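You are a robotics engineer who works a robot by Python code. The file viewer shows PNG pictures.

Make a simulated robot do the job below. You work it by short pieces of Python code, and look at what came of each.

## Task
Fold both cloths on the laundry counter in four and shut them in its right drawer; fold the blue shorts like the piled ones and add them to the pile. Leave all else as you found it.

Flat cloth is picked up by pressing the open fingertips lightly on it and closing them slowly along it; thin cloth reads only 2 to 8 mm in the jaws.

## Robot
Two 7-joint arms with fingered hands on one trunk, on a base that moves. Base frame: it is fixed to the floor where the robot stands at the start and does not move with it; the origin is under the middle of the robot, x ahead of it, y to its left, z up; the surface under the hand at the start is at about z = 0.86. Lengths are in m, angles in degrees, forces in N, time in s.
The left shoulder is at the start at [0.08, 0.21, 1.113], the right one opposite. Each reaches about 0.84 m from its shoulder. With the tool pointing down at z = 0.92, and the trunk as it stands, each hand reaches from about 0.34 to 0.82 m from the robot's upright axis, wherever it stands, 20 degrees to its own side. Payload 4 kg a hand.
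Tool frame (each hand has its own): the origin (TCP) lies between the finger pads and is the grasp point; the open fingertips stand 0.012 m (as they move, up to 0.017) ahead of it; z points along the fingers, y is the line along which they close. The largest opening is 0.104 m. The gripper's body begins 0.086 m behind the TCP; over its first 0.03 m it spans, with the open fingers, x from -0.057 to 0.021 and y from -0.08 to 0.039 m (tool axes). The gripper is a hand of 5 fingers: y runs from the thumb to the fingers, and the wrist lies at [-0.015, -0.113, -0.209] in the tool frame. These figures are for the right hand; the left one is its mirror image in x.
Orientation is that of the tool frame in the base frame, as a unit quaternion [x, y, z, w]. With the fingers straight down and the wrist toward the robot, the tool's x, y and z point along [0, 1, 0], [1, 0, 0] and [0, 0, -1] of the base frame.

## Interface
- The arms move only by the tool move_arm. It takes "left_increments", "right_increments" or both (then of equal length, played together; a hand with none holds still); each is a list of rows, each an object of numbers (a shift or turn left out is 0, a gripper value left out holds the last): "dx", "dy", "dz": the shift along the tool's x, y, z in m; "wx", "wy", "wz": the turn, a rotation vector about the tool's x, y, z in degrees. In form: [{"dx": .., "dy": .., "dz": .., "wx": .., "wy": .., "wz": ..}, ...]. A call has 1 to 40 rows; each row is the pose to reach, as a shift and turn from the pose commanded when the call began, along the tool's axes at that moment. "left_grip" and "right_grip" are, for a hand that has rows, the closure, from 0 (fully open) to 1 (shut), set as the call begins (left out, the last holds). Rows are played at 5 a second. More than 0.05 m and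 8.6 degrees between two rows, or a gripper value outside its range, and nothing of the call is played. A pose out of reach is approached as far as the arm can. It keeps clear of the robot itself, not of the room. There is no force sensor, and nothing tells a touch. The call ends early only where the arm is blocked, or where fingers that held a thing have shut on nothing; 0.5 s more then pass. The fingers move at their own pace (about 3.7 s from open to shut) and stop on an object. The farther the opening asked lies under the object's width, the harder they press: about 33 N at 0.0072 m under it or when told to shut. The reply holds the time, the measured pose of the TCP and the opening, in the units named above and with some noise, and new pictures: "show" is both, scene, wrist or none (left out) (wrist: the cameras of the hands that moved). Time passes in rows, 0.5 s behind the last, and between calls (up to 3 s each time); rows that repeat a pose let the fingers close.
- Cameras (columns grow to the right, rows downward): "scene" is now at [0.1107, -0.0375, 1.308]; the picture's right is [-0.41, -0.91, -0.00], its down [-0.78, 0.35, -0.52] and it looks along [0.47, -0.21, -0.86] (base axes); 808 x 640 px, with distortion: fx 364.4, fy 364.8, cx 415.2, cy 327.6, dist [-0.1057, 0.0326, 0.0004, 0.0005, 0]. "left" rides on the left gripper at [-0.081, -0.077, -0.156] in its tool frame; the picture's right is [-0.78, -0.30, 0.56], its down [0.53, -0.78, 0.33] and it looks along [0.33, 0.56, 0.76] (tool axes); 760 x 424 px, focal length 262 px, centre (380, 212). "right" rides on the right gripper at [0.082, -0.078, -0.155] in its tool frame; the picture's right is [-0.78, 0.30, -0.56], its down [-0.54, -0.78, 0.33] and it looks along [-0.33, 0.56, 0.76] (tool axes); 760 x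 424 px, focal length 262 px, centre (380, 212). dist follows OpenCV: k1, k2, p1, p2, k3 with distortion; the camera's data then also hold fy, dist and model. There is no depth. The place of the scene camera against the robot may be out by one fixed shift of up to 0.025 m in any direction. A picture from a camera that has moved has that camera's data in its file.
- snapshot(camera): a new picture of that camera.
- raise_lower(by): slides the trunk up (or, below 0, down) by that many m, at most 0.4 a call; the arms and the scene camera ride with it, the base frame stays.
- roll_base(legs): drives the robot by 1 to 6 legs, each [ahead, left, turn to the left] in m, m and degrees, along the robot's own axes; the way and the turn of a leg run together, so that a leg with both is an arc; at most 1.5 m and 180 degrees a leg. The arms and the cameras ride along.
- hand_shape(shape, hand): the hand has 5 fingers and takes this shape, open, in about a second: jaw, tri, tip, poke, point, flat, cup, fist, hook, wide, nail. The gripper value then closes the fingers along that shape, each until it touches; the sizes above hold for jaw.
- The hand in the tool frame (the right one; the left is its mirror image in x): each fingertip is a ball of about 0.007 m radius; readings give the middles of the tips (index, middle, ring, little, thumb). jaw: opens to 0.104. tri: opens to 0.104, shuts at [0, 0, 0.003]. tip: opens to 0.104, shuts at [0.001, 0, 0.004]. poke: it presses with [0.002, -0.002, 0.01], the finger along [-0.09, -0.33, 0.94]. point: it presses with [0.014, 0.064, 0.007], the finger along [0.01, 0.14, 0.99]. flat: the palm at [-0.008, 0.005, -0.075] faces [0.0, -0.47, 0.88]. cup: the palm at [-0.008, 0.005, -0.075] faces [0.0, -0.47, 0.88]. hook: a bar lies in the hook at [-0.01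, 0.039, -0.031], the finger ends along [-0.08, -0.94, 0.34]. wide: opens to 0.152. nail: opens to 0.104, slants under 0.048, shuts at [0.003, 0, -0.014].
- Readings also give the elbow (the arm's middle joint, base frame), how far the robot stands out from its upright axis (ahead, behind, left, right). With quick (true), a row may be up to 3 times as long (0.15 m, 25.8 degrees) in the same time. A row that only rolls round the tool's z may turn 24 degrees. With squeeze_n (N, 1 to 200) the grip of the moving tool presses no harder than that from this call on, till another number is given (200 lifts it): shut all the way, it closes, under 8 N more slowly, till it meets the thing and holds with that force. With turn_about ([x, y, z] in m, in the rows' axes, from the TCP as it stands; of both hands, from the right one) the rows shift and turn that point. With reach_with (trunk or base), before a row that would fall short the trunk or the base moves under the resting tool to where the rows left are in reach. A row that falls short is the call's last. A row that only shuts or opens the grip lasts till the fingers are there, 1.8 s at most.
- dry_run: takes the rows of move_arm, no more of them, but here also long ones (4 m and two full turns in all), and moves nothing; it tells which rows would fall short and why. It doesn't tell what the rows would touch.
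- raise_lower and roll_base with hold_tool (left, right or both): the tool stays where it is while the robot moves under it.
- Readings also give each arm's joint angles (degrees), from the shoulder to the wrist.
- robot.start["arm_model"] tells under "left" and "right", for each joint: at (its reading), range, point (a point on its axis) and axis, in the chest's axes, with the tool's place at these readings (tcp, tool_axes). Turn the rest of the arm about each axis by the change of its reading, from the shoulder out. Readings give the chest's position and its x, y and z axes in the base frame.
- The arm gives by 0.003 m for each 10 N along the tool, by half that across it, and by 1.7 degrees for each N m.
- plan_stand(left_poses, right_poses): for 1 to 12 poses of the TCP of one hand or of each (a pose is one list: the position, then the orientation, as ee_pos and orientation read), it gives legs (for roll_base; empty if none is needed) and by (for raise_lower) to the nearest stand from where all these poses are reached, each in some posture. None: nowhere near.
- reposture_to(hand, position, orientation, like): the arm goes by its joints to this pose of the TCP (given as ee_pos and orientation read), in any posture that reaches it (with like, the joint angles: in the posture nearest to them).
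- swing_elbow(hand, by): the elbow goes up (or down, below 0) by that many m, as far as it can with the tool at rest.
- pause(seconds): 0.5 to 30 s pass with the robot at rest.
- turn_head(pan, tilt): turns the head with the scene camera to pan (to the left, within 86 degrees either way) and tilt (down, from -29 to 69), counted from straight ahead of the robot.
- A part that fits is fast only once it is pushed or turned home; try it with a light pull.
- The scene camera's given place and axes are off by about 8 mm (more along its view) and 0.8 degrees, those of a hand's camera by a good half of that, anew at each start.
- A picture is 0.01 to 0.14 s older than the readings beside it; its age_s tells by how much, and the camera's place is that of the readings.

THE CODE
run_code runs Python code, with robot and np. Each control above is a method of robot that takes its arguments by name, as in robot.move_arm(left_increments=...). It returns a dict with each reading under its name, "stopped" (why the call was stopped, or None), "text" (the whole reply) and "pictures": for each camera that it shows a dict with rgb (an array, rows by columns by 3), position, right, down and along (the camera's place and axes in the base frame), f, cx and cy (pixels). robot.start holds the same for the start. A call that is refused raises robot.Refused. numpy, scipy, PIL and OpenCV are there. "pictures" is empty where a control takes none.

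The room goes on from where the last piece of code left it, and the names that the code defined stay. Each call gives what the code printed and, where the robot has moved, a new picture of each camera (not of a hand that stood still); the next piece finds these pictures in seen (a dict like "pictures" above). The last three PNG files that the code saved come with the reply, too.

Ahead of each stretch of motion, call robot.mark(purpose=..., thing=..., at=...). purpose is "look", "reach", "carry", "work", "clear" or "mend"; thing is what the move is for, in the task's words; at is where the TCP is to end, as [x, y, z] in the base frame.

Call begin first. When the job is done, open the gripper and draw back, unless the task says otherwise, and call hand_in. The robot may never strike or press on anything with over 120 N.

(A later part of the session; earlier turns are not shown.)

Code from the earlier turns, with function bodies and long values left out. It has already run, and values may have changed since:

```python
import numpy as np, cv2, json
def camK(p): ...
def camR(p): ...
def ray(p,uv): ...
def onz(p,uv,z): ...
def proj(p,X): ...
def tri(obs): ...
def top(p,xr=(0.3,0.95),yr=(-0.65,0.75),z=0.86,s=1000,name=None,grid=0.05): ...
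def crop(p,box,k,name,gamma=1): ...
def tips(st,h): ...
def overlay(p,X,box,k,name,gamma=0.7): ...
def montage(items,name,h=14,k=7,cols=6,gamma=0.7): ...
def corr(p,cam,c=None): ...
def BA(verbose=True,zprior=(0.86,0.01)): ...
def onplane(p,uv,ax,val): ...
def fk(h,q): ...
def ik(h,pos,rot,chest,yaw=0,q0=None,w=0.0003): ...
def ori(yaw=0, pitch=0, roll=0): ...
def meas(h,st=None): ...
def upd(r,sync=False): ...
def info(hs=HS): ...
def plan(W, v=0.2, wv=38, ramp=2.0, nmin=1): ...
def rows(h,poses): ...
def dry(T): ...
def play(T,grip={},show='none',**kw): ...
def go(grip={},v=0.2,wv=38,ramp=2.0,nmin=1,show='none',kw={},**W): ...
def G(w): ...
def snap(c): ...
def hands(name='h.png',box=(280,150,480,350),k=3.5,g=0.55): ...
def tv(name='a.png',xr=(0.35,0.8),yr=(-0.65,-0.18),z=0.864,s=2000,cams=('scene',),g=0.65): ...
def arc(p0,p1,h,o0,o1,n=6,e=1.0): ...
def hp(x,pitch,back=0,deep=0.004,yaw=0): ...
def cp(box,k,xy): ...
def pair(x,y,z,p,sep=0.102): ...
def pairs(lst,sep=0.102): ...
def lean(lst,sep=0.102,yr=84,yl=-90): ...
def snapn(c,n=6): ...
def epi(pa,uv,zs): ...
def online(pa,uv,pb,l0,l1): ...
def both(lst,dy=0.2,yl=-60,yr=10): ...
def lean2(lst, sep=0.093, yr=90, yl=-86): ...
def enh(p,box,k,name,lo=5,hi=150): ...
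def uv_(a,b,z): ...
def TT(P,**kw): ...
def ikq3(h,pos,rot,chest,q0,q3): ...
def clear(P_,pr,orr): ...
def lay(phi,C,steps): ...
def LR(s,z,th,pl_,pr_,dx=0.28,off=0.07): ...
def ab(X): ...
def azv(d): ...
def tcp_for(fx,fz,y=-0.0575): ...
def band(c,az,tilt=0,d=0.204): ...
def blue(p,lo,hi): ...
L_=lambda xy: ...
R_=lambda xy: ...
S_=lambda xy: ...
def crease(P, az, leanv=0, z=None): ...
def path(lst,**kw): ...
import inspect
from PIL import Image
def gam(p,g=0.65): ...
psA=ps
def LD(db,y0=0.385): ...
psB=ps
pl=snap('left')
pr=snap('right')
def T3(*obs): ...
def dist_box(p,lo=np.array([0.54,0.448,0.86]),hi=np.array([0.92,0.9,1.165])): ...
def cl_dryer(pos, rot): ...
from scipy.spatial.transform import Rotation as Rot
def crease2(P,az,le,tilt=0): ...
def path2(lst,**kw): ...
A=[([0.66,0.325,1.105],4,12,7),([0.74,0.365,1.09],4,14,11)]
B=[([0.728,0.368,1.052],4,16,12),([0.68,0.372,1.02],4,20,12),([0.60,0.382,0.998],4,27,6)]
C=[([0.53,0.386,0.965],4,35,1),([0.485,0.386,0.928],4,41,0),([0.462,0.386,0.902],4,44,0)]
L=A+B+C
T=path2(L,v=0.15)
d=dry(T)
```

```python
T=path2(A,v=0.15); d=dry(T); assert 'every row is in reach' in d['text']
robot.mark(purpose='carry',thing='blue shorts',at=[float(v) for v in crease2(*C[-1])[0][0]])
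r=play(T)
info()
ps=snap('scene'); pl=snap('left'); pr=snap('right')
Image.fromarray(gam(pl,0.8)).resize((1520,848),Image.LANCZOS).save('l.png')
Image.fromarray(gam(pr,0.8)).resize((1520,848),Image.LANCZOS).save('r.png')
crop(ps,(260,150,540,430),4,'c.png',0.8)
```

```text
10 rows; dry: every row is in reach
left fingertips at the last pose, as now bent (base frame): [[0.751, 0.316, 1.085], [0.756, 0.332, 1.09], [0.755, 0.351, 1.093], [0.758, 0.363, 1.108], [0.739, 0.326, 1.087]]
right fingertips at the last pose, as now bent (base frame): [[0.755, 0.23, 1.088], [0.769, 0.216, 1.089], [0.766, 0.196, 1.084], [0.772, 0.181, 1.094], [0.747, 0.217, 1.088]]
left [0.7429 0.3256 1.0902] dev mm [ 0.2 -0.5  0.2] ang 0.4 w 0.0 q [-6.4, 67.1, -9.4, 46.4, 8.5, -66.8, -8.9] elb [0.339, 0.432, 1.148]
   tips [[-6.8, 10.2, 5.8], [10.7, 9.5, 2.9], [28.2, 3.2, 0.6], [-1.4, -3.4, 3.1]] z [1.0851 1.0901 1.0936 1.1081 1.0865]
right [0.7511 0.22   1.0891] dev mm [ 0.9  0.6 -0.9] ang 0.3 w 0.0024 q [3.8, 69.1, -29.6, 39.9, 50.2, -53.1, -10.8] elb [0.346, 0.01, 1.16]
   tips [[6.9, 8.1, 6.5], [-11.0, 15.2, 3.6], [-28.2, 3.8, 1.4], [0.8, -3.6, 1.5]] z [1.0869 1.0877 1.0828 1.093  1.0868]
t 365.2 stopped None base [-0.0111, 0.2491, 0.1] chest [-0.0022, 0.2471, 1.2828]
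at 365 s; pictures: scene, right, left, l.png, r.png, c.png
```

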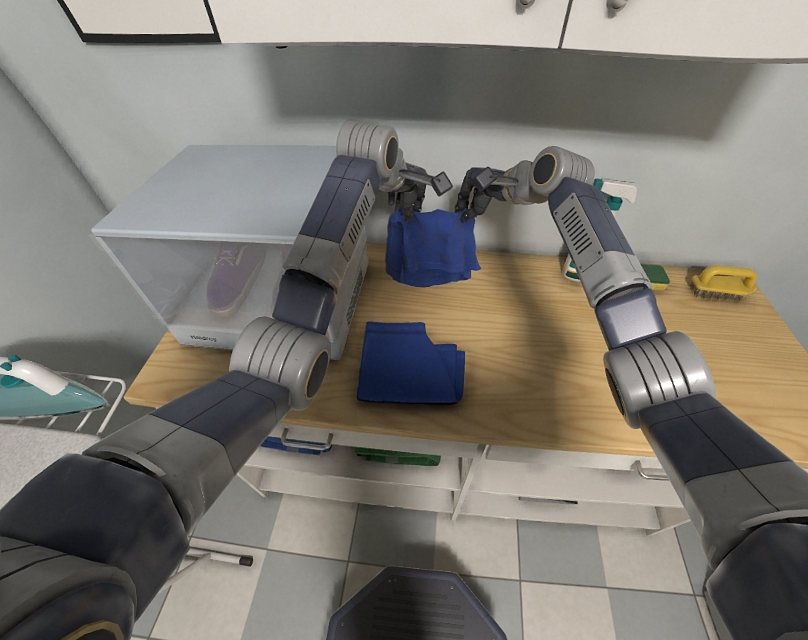

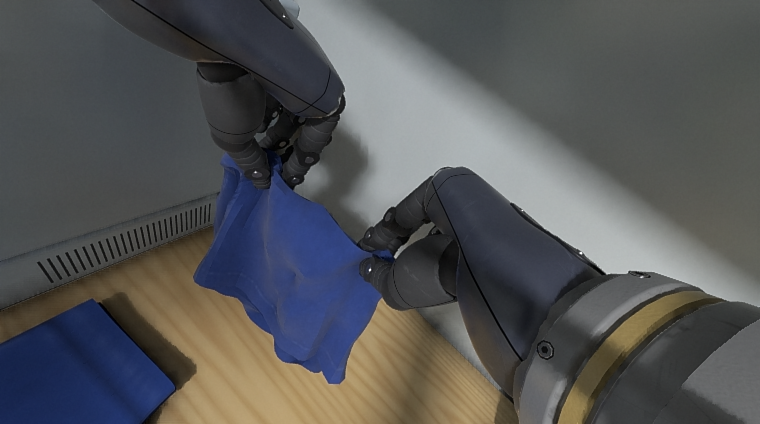

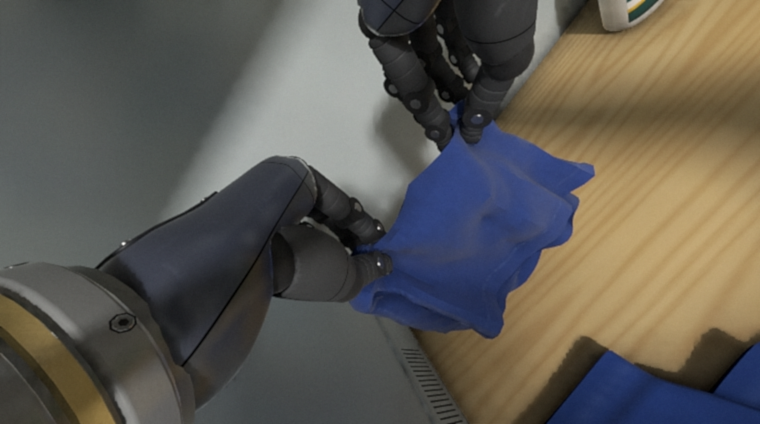

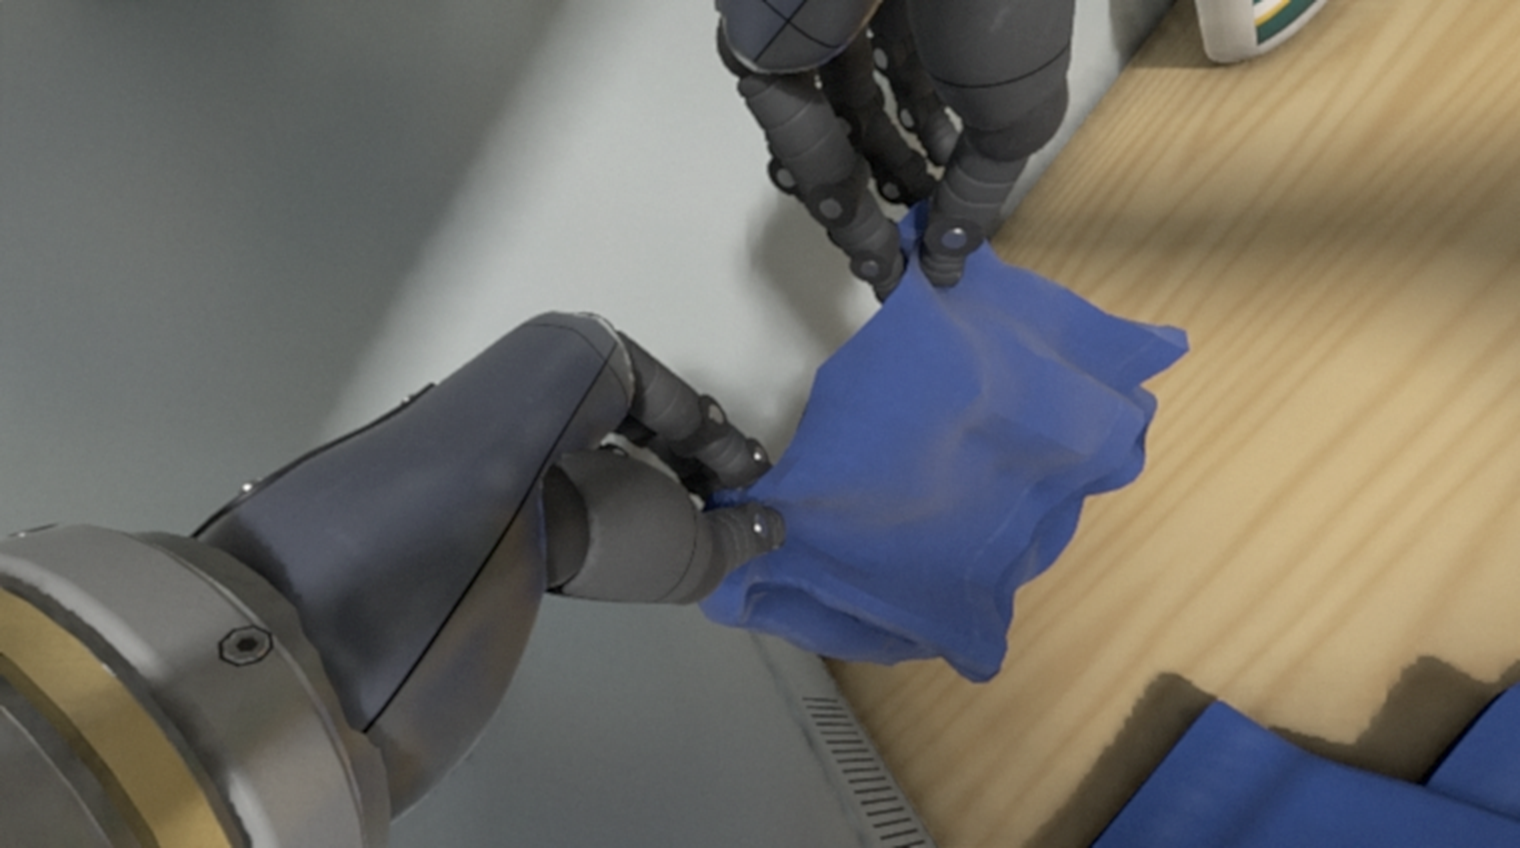

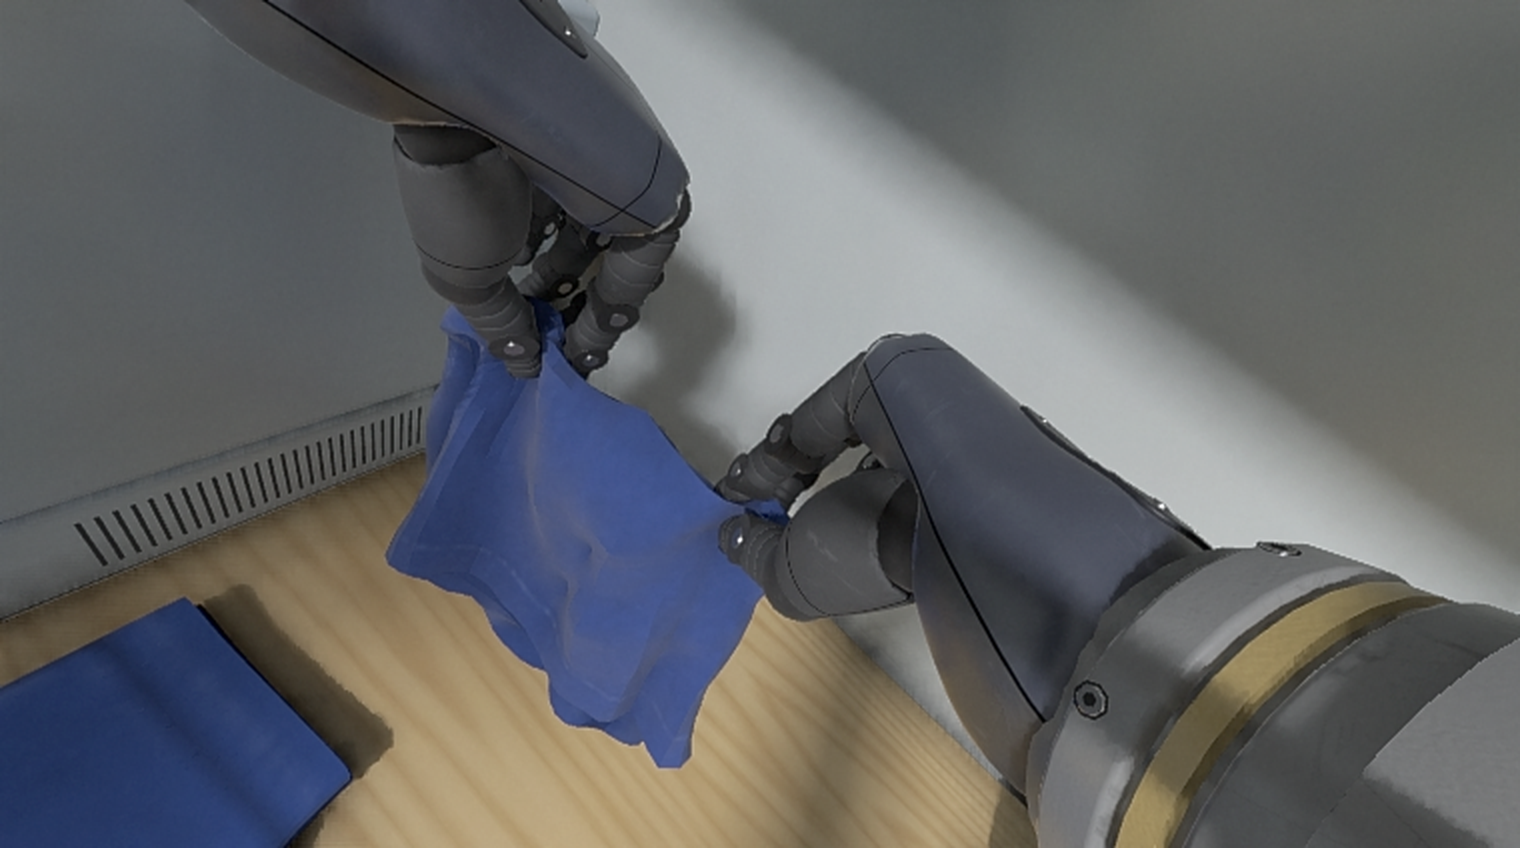

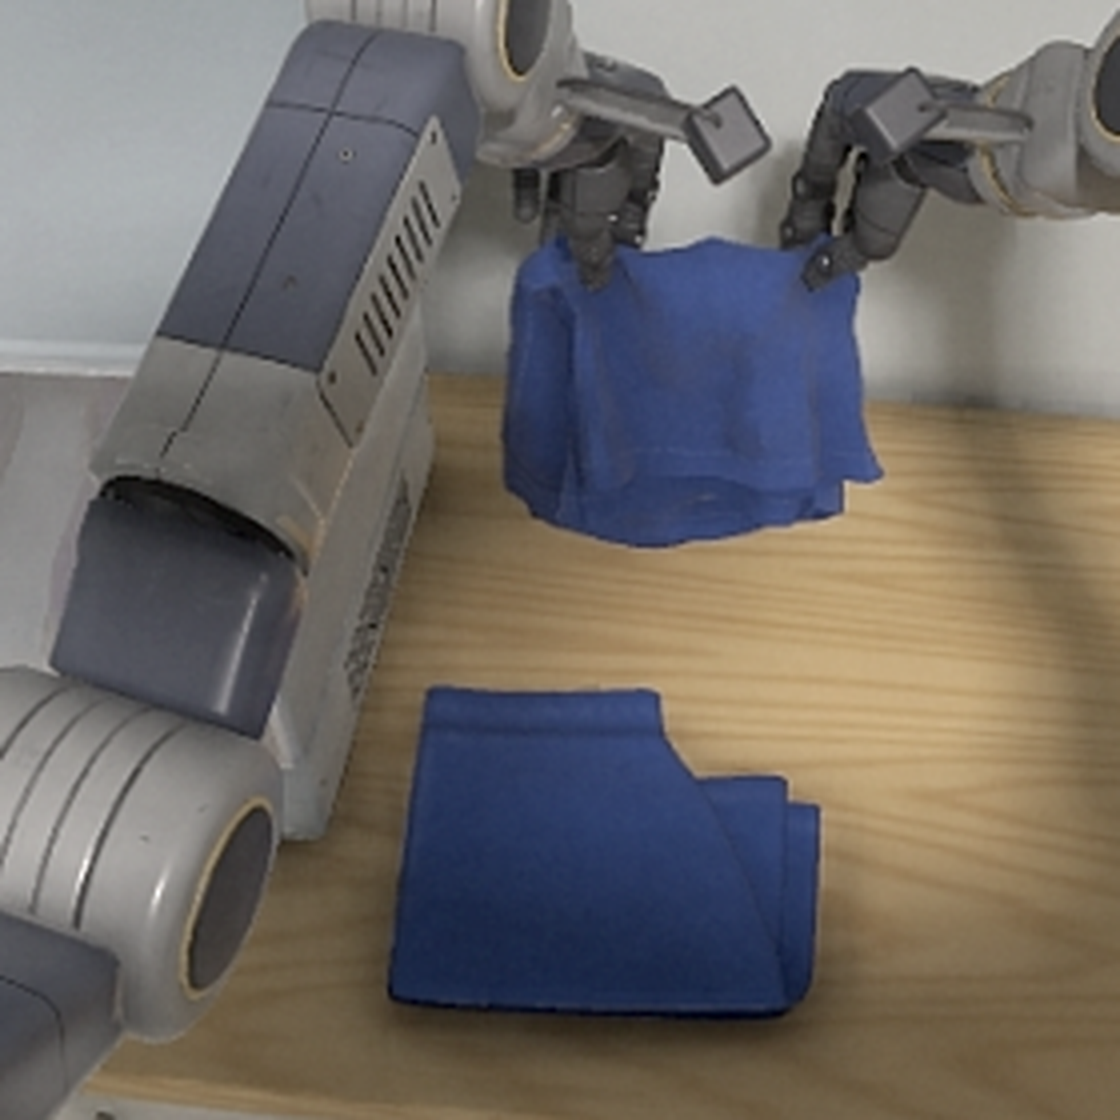

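```python
print('outer hem',tri([(pl,(593,169)),(pr,(335,383)),(ps,(480,268))]))
print('inner hem',tri([(pl,(497,334)),(pr,(194,279))]))
def onx(p,uv,x):
    a=onz(p,uv,0.86); c=np.array(p['position']); d=a-c; return c+d*(x-c[0])/d[0]
for x in (0.73,0.75,0.77):
    print(x,'bottom',np.round(onx(ps,(422.5,286.8),x),3),'left',np.round(onx(ps,(386,262),x),3),'top-left',np.round(onx(ps,(389,220),x),3),'top-right',np.round(onx(ps,(475,220),x),3))
q0=np.array([-6.4,67.1,-9.4,46.4,8.5,-66.8,-8.9])
S=np.array([-0.0022+0.08,0.2471+0.21,1.2828])
print(type(ik('left',*crease2(*B[0])[0],np.array([-0.0022,0.2471,1.2828]),q0=q0)))
o=ik('left',*crease2(*B[0])[0],np.array([-0.0022,0.2471,1.2828]),q0=q0); print(o)
```

```text
outer hem (array([0.7167, 0.1762, 0.9889]), [0.0013228541353066932, 0.0007762251909825761, 0.0020714794707337174])
inner hem (array([0.6895, 0.3245, 0.9863]), [0.000152370085179431, 0.00015237008517953672])
0.73 bottom [0.73  0.295 0.912] left [0.73  0.375 0.979] top-left [0.73  0.363 1.086] top-right [0.73  0.197 1.097]
0.75 bottom [0.75  0.296 0.892] left [0.75  0.379 0.962] top-left [0.75  0.367 1.072] top-right [0.75  0.195 1.084]
0.77 bottom [0.77  0.298 0.873] left [0.77  0.383 0.945] top-left [0.77  0.37  1.059] top-right [0.77  0.193 1.07 ]
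<class 'tuple'>
(array([ -5.7781,  59.1386, -10.5523,  52.4445,   6.6521, -63.3652,  -8.7481]), np.float64(3.116594901484935e-06), np.float64(0.0012673630083780934), array([[0.0758, 0.4588, 1.3527],
       [0.0759, 0.4588, 1.2827],
       [0.1529, 0.4509, 1.2367],
       [0.3228, 0.4372, 1.1124],
       [0.4018, 0.413 , 1.1652],
       [0.5861, 0.3647, 1.2383],
       [0.6369, 0.3547, 1.1911]]))
at 365 s; pictures: none, as the robot has not moved
```

```python
B=[([0.740,0.366,1.05],4,18,13),([0.705,0.367,1.008],4,24,14),([0.66,0.371,0.975],4,30,12),([0.59,0.382,0.957],4,35,5)]
C=[([0.52,0.386,0.936],4,40,1),([0.462,0.386,0.902],4,44,0)]
L=[A[1]]+B+C
ch=np.array([-0.0022,0.2471,1.2828]); q=q0.copy()
for i in range(len(L)-1):
    for s in np.linspace(0,1,3)[1:]:
        it=[np.array(u)*(1-s)+np.array(v)*s for u,v in zip(L[i],L[i+1])]
        (a,ra),_=crease2(*it)
        c=cl_dryer(a,ra); k=min(c,key=c.get)
        q,e1,e2,J=ik('left',a,ra,ch,q0=q)
        fa=min(dist_box(J[4]*(1-t)+J[5]*t) for t in np.linspace(0,1,20))-0.048
        print(np.round(it[0],3),k,float(c[k]),'forearm',round(fa,3),'wrist',np.round(J[5],3),'elbow',np.round(J[3],3))
T=path2(B+C,v=0.1); d=dry(T); print(len(T['left']),d['text'].split('\n')[0][:500])
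```

```text
[0.74  0.366 1.07 ] wrist 0.069 forearm 0.042 wrist [0.598 0.362 1.256] elbow [0.334 0.434 1.131]
[0.74  0.366 1.05 ] wrist 0.055 forearm 0.034 wrist [0.592 0.36  1.232] elbow [0.325 0.436 1.116]
[0.722 0.366 1.029] wrist 0.04 forearm 0.032 wrist [0.566 0.36  1.204] elbow [0.302 0.441 1.085]
[0.705 0.367 1.008] wrist 0.032 forearm 0.035 wrist [0.541 0.361 1.175] elbow [0.276 0.446 1.059]
[0.682 0.369 0.992] wrist 0.03 forearm 0.038 wrist [0.51  0.367 1.149] elbow [0.245 0.452 1.034]
[0.66  0.371 0.975] wrist 0.04 forearm 0.048 wrist [0.48  0.373 1.123] elbow [0.212 0.456 1.015]
[0.625 0.376 0.966] heel 0.042 forearm 0.07 wrist [0.439 0.388 1.102] elbow [0.167 0.462 0.996]
[0.59  0.382 0.957] palm 0.041 forearm 0.101 wrist [0.398 0.402 1.081] elbow [0.119 0.464 0.985]
[0.555 0.384 0.946] knuck 0.051 forearm 0.139 wrist [0.358 0.409 1.059] elbow [0.072 0.462 0.982]
[0.52  0.386 0.936] little2 0.053 forearm 0.177 wrist [0.318 0.415 1.038] elbow [0.025 0.461 0.986]
[0.491 0.386 0.919] little 0.062 forearm 0.209 wrist [0.285 0.415 1.013] elbow [-0.011  0.466  0.995]
[0.462 0.386 0.902] little 0.08 forearm 0.241 wrist [0.253 0.416 0.988] elbow [-0.039  0.485  1.006]
21 rows; dry: every row is in reach
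left fingertips at the last pose, as now bent (base frame): [[0.474, 0.336, 0.903], [0.477, 0.353, 0.908], [0.476, 0.372, 0.907], [0.473, 0.387, 0.92], [0.464, 0.346, 0.897]]
right fingertips at the last pose, as now bent (base frame): [[0.478, 0.25, 0.901], [0.488, 0.237, 0.911], [0.487, 0.217, 0.908], [0.486, 0.203, 0.921], [0.47, 0.238, 0.898]]
21 every row is in reach
at 366 s; pictures: scene
```

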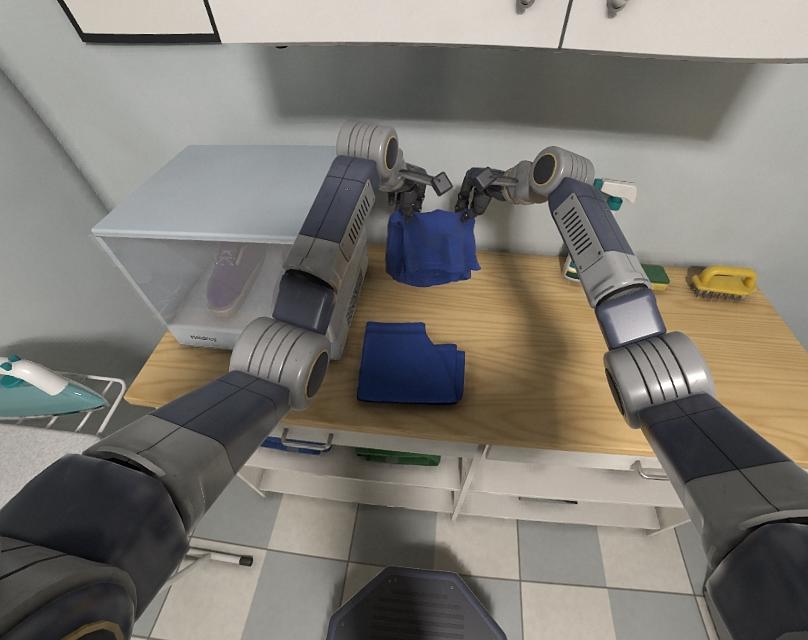

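```python
T=path2(B,v=0.09); d=dry(T); assert 'every row is in reach' in d['text']
robot.mark(purpose='carry',thing='blue shorts',at=[float(v) for v in crease2(*C[-1])[0][0]])
r=play(T)
info()
ps=snap('scene'); pl=snap('left'); pr=snap('right')
Image.fromarray(gam(pl,0.7)).resize((1520,848),Image.LANCZOS).save('l.png')
Image.fromarray(gam(pr,0.7)).resize((1520,848),Image.LANCZOS).save('r.png')
crop(ps,(310,230,530,430),5,'c.png',0.7)
```

```text
15 rows; dry: every row is in reach
left fingertips at the last pose, as now bent (base frame): [[0.602, 0.332, 0.956], [0.606, 0.349, 0.961], [0.605, 0.367, 0.963], [0.603, 0.381, 0.977], [0.591, 0.343, 0.952]]
right fingertips at the last pose, as now bent (base frame): [[0.606, 0.246, 0.956], [0.618, 0.232, 0.963], [0.616, 0.212, 0.959], [0.617, 0.197, 0.971], [0.598, 0.234, 0.954]]
left [0.5928 0.3422 0.9565] dev mm [ 0.1 -0.9 -0.5] ang 0.2 w 0.0 q [1.3, 12.3, -13.4, 92.7, 6.3, -36.9, -14.8] elb [0.117, 0.463, 0.986]
   tips [[-6.8, 10.2, 5.8], [10.7, 9.5, 2.9], [27.9, 1.9, 0.5], [-1.4, -3.4, 3.1]] z [0.9554 0.9607 0.9621 0.9765 0.9519]
right [0.6008 0.2364 0.9575] dev mm [0.6 0.  0.5] ang 0.3 w 0.0022 q [9.3, 17.9, -31.4, 85.3, 15.7, -29.2, -7.7] elb [0.147, 0.015, 0.993]
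   tips [[6.9, 8.1, 6.5], [-11.0, 15.2, 3.6], [-28.2, 3.8, 1.4], [0.8, -3.6, 1.5]] z [0.9566 0.9633 0.959  0.9717 0.9542]
t 369.3 stopped None base [-0.0111, 0.2491, 0.1] chest [-0.0042, 0.2473, 1.2831]
at 369 s; pictures: scene, right, left, l.png, r.png, c.png
```

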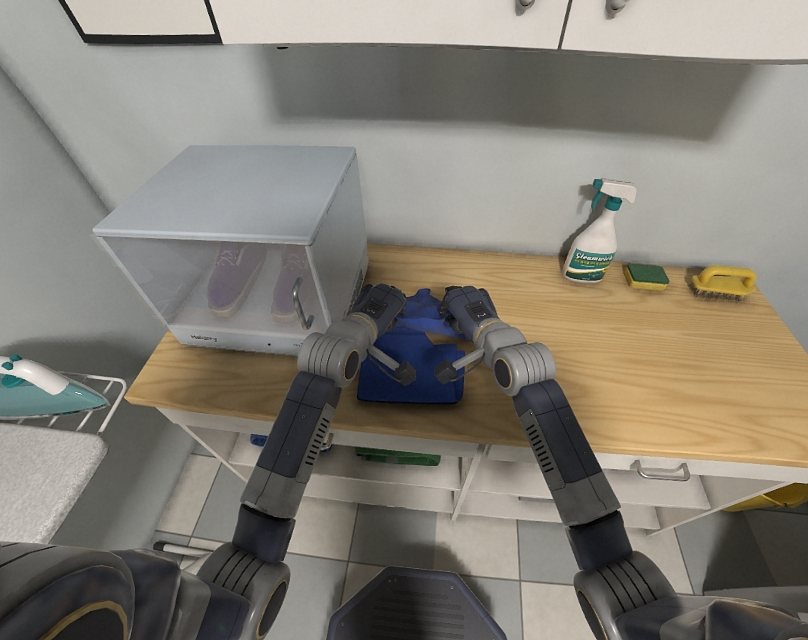

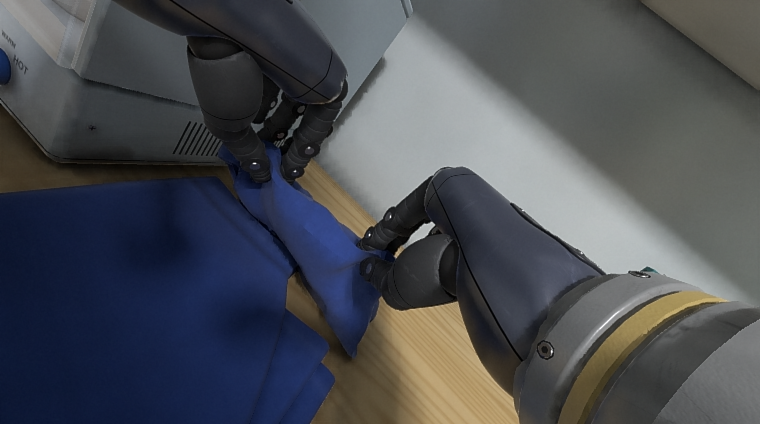

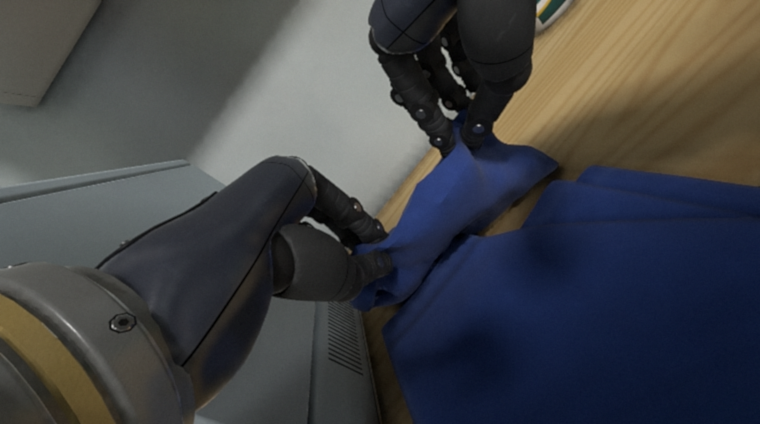

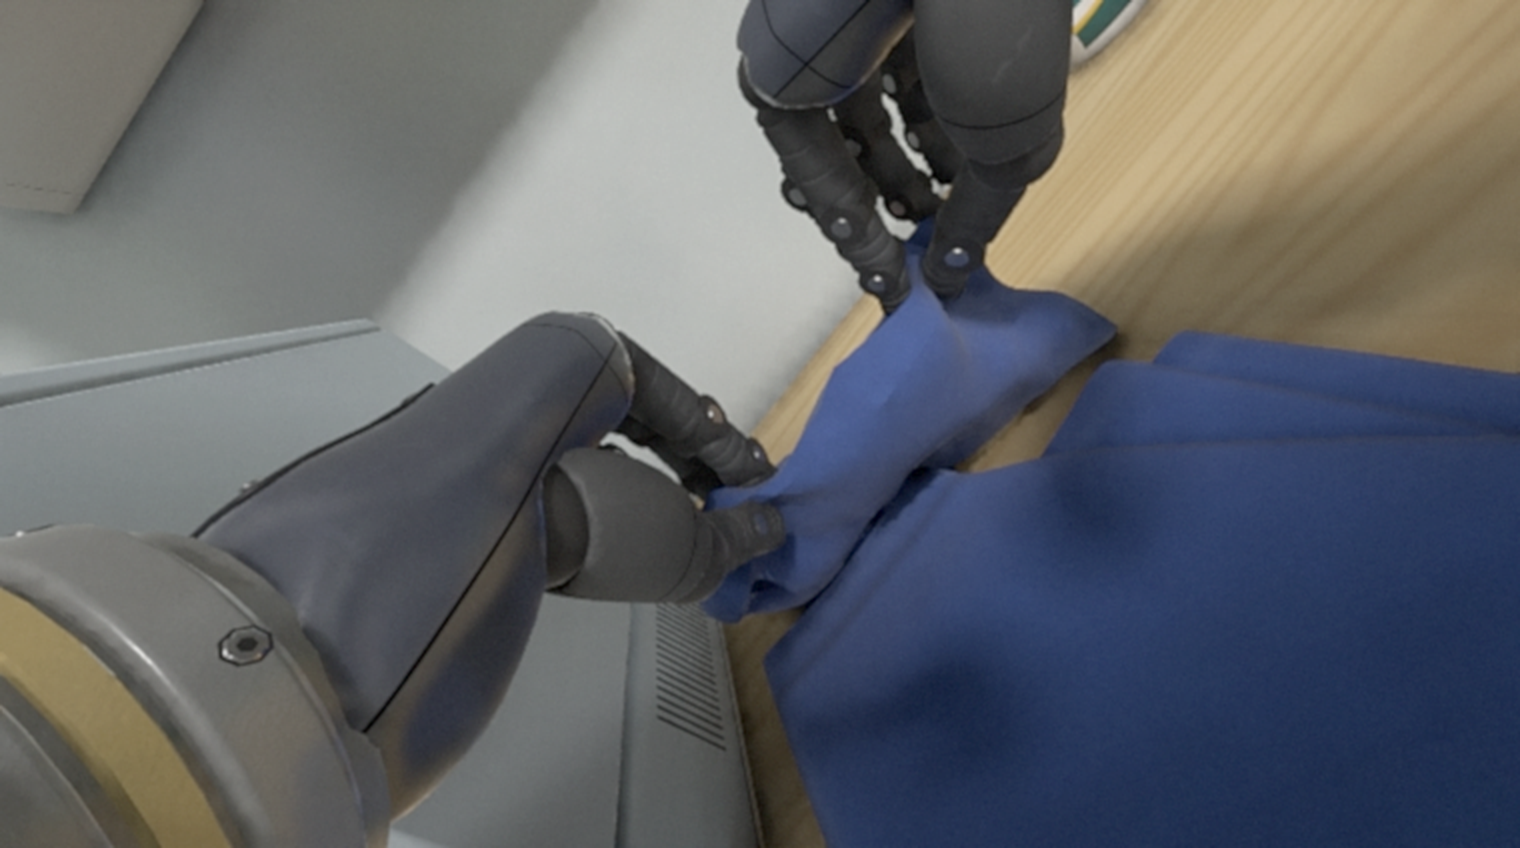

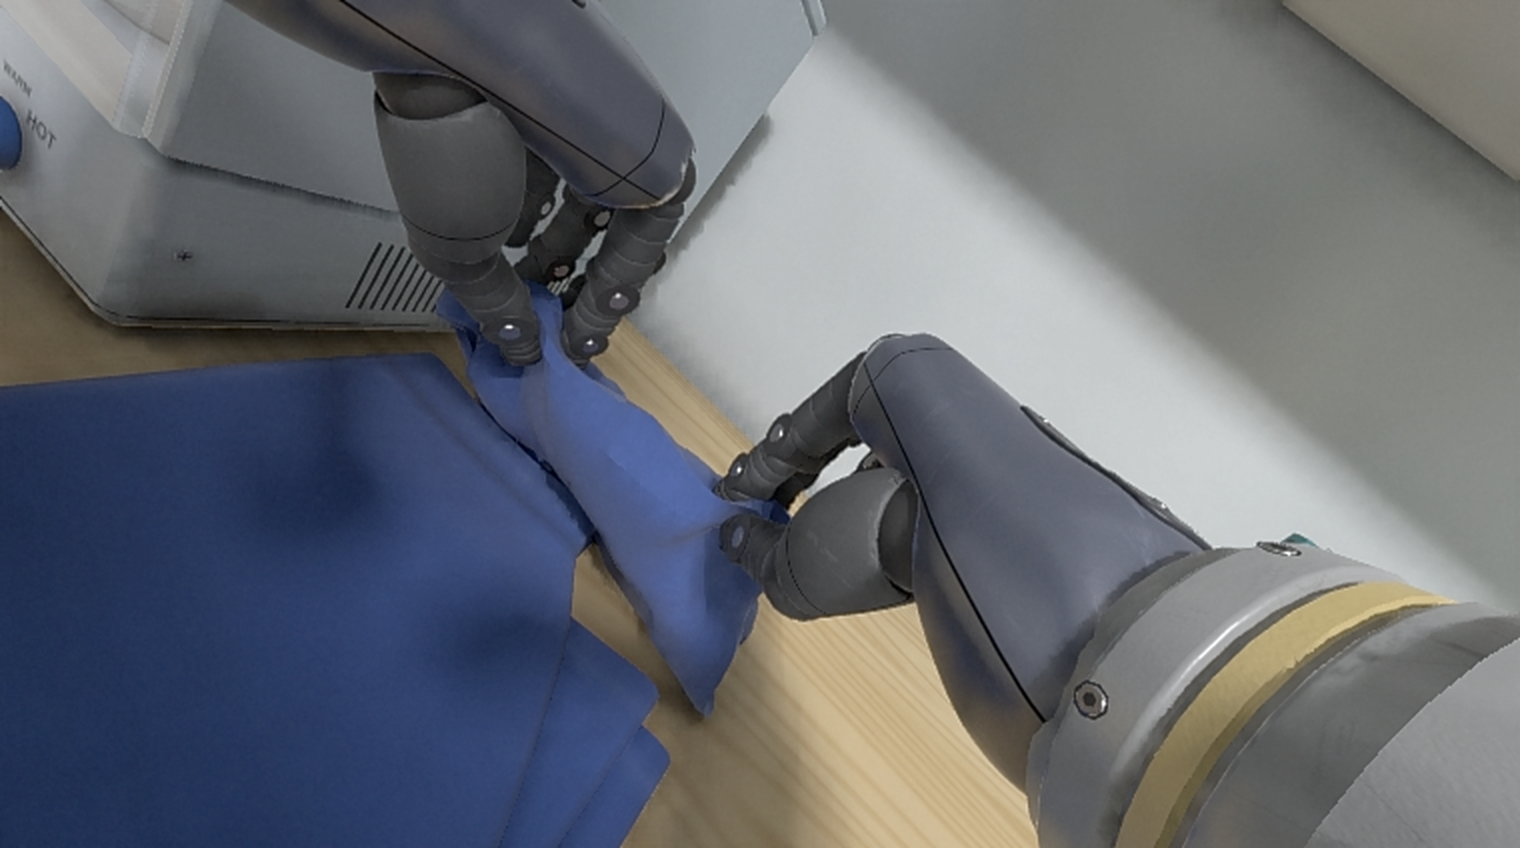

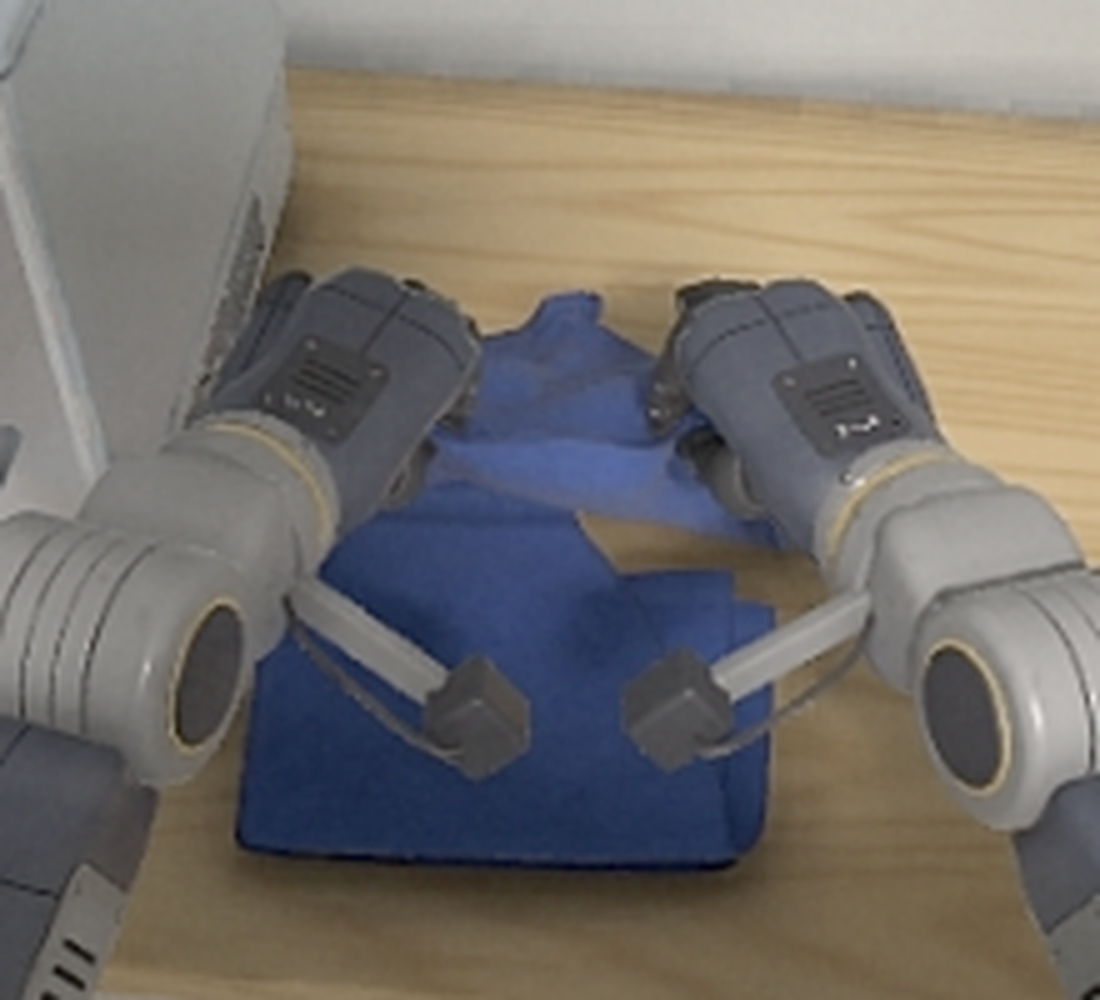

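```python
C=[([0.52,0.393,0.938],4,40,1),([0.464,0.393,0.905],4,44,0)]
for it in C:
    (a,ra),_=crease2(*it); print(cl_dryer(a,ra))
T=path2(C,v=0.08); d=dry(T); assert 'every row is in reach' in d['text']
robot.mark(purpose='carry',thing='blue shorts',at=[float(v) for v in crease2(*C[-1])[0][0]])
r=play(T)
info()
ps=snap('scene'); pl=snap('left'); pr=snap('right')
Image.fromarray(gam(pl,0.7)).resize((1520,848),Image.LANCZOS).save('l.png')
Image.fromarray(gam(pr,0.7)).resize((1520,848),Image.LANCZOS).save('r.png')
crop(ps,(310,270,530,470),5,'c.png',0.7)
```

```text
{'little': np.float64(0.048), 'little2': np.float64(0.046), 'knuck': np.float64(0.054), 'palm': np.float64(0.083), 'heel': np.float64(0.114), 'flange': np.float64(0.139), 'wrist': np.float64(0.167)}
{'little': np.float64(0.073), 'little2': np.float64(0.077), 'knuck': np.float64(0.103), 'palm': np.float64(0.141), 'heel': np.float64(0.174), 'flange': np.float64(0.199), 'wrist': np.float64(0.23)}
11 rows; dry: every row is in reach
left fingertips at the last pose, as now bent (base frame): [[0.476, 0.343, 0.906], [0.479, 0.36, 0.911], [0.477, 0.379, 0.91], [0.475, 0.394, 0.923], [0.466, 0.353, 0.9]]
right fingertips at the last pose, as now bent (base frame): [[0.48, 0.257, 0.904], [0.49, 0.244, 0.914], [0.489, 0.224, 0.911], [0.488, 0.21, 0.924], [0.472, 0.245, 0.901]]
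left [0.4677 0.3535 0.9051] dev mm [ 1.  -0.6  0.1] ang 0.2 w 0.0 q [-11.4, -18.5, 0.3, 102.1, 39.7, -7.4, -49.5] elb [-0.04, 0.48, 1.005]
   tips [[-7.3, 11.1, 5.7], [10.7, 9.5, 2.9], [27.8, 3.0, 1.1], [-1.4, -3.4, 3.1]] z [0.9068 0.9107 0.9105 0.9224 0.9004]
right [0.4746 0.2474 0.905 ] dev mm [0.4 0.  0. ] ang 0.2 w 0.0022 q [5.8, -11.6, -28.4, 96.0, 0.7, -7.7, -15.6] elb [-0.005, 0.036, 0.993]
   tips [[6.4, 8.9, 5.8], [-11.0, 15.2, 3.6], [-28.2, 3.8, 1.4], [0.8, -3.6, 1.5]] z [0.9054 0.9139 0.9108 0.9245 0.9014]
t 372.0 stopped None base [-0.0111, 0.2491, 0.1] chest [-0.0057, 0.2474, 1.2832]
at 372 s; pictures: scene, right, left, l.png, r.png, c.png
```

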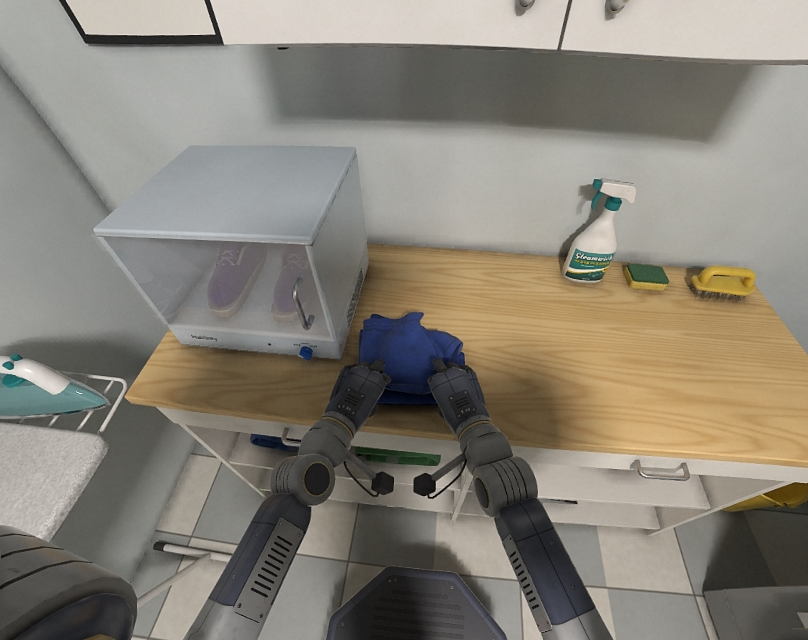

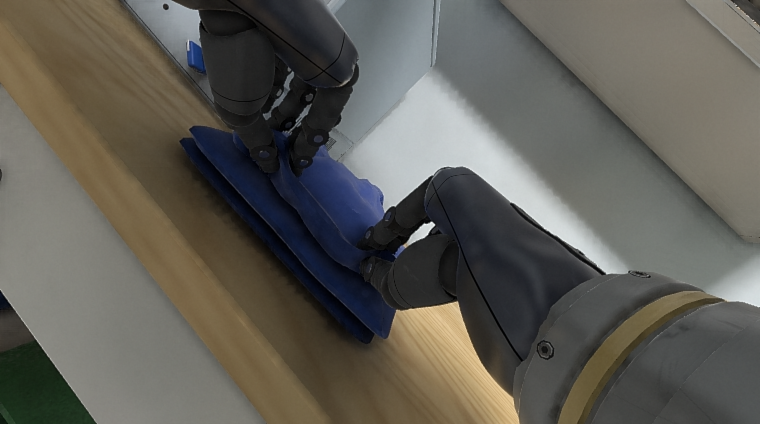

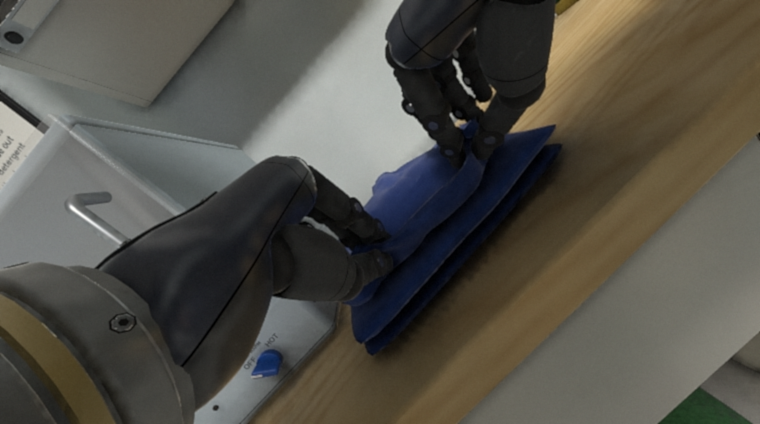

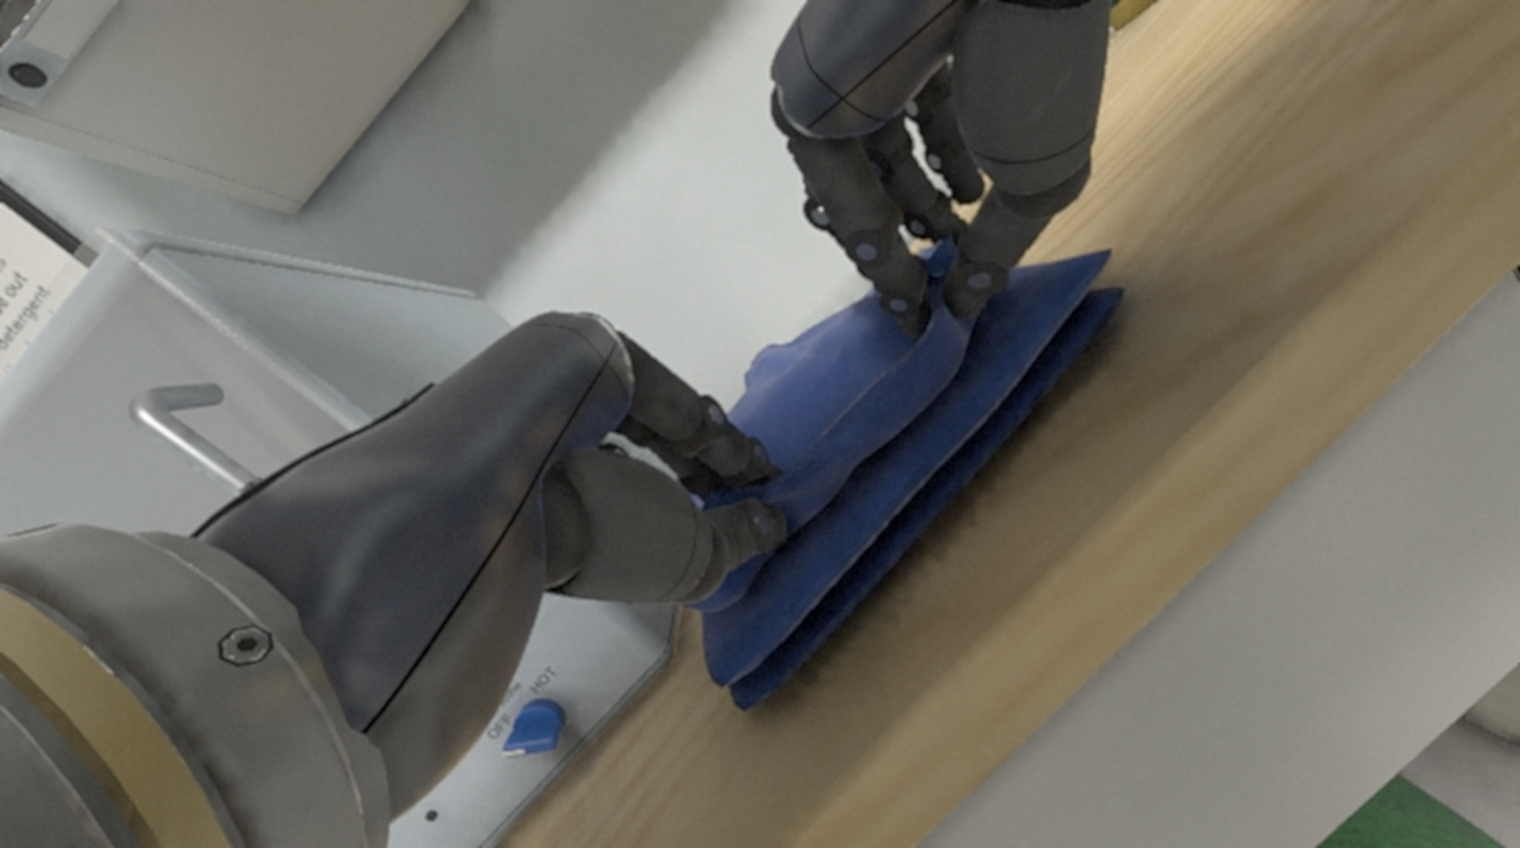

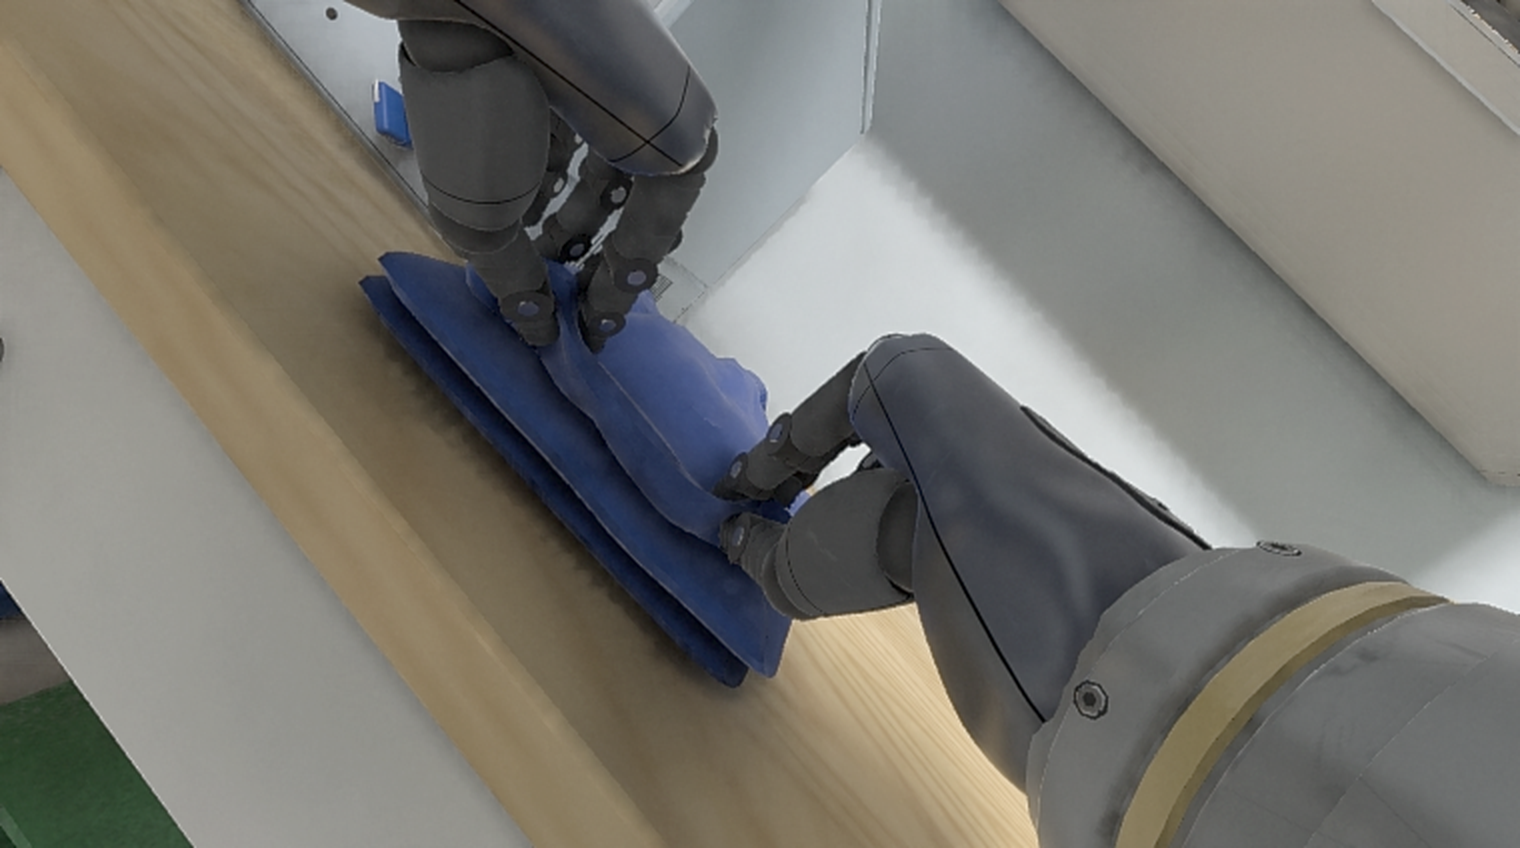

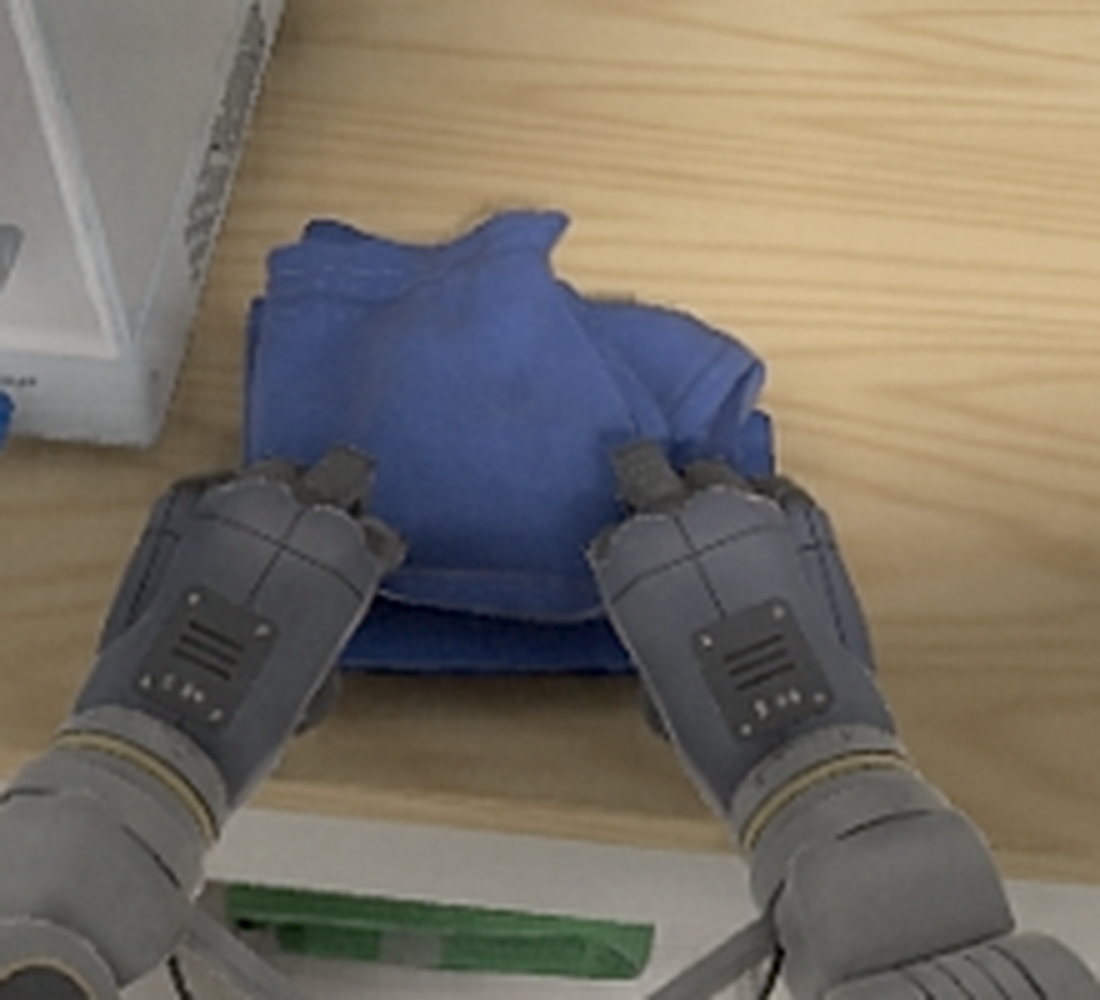

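```python
print('crease mid',onz(ps,(310+500/5,270+612/5),0.895))
for nm,uv,z in [('band left',(272,252),0.90),('band low layer',(315,222),0.89),('band right',(565,215),0.905),('hem mid',(620,300),0.89),('hem outer',(765,370),0.885),('pile far left',(250,298),0.878),('pile near',(500,668),0.878)]:
    print(nm,np.round(onz(ps,(310+uv[0]/5,270+uv[1]/5),z),3))
print('pile near left',tri([(pl,(362,342)),(pr,(192,128))]))
print('pile near right',tri([(pl,(555,125)),(pr,(386,338))]))
print('navy near left',tri([(pl,(372,354)),(pr,(180,140))]))
```

```text
crease mid [0.4623 0.2969 0.895 ]
band left [0.626 0.413 0.9  ]
band low layer [0.654 0.4   0.89 ]
band right [0.655 0.288 0.905]
hem mid [0.622 0.261 0.89 ]
hem outer [0.593 0.198 0.885]
pile far left [0.618 0.423 0.878]
pile near [0.448 0.296 0.878]
pile near left (array([0.4443, 0.3952, 0.8816]), [0.0004690997196994724, 0.0004690997196992213])
pile near right (array([0.4716, 0.1993, 0.877 ]), [0.0002328234000121097, 0.00023282340001213873])
navy near left (array([0.449 , 0.4   , 0.8673]), [0.0012157682038633692, 0.0012157682038633748])
at 372 s; pictures: none, as the robot has not moved
```

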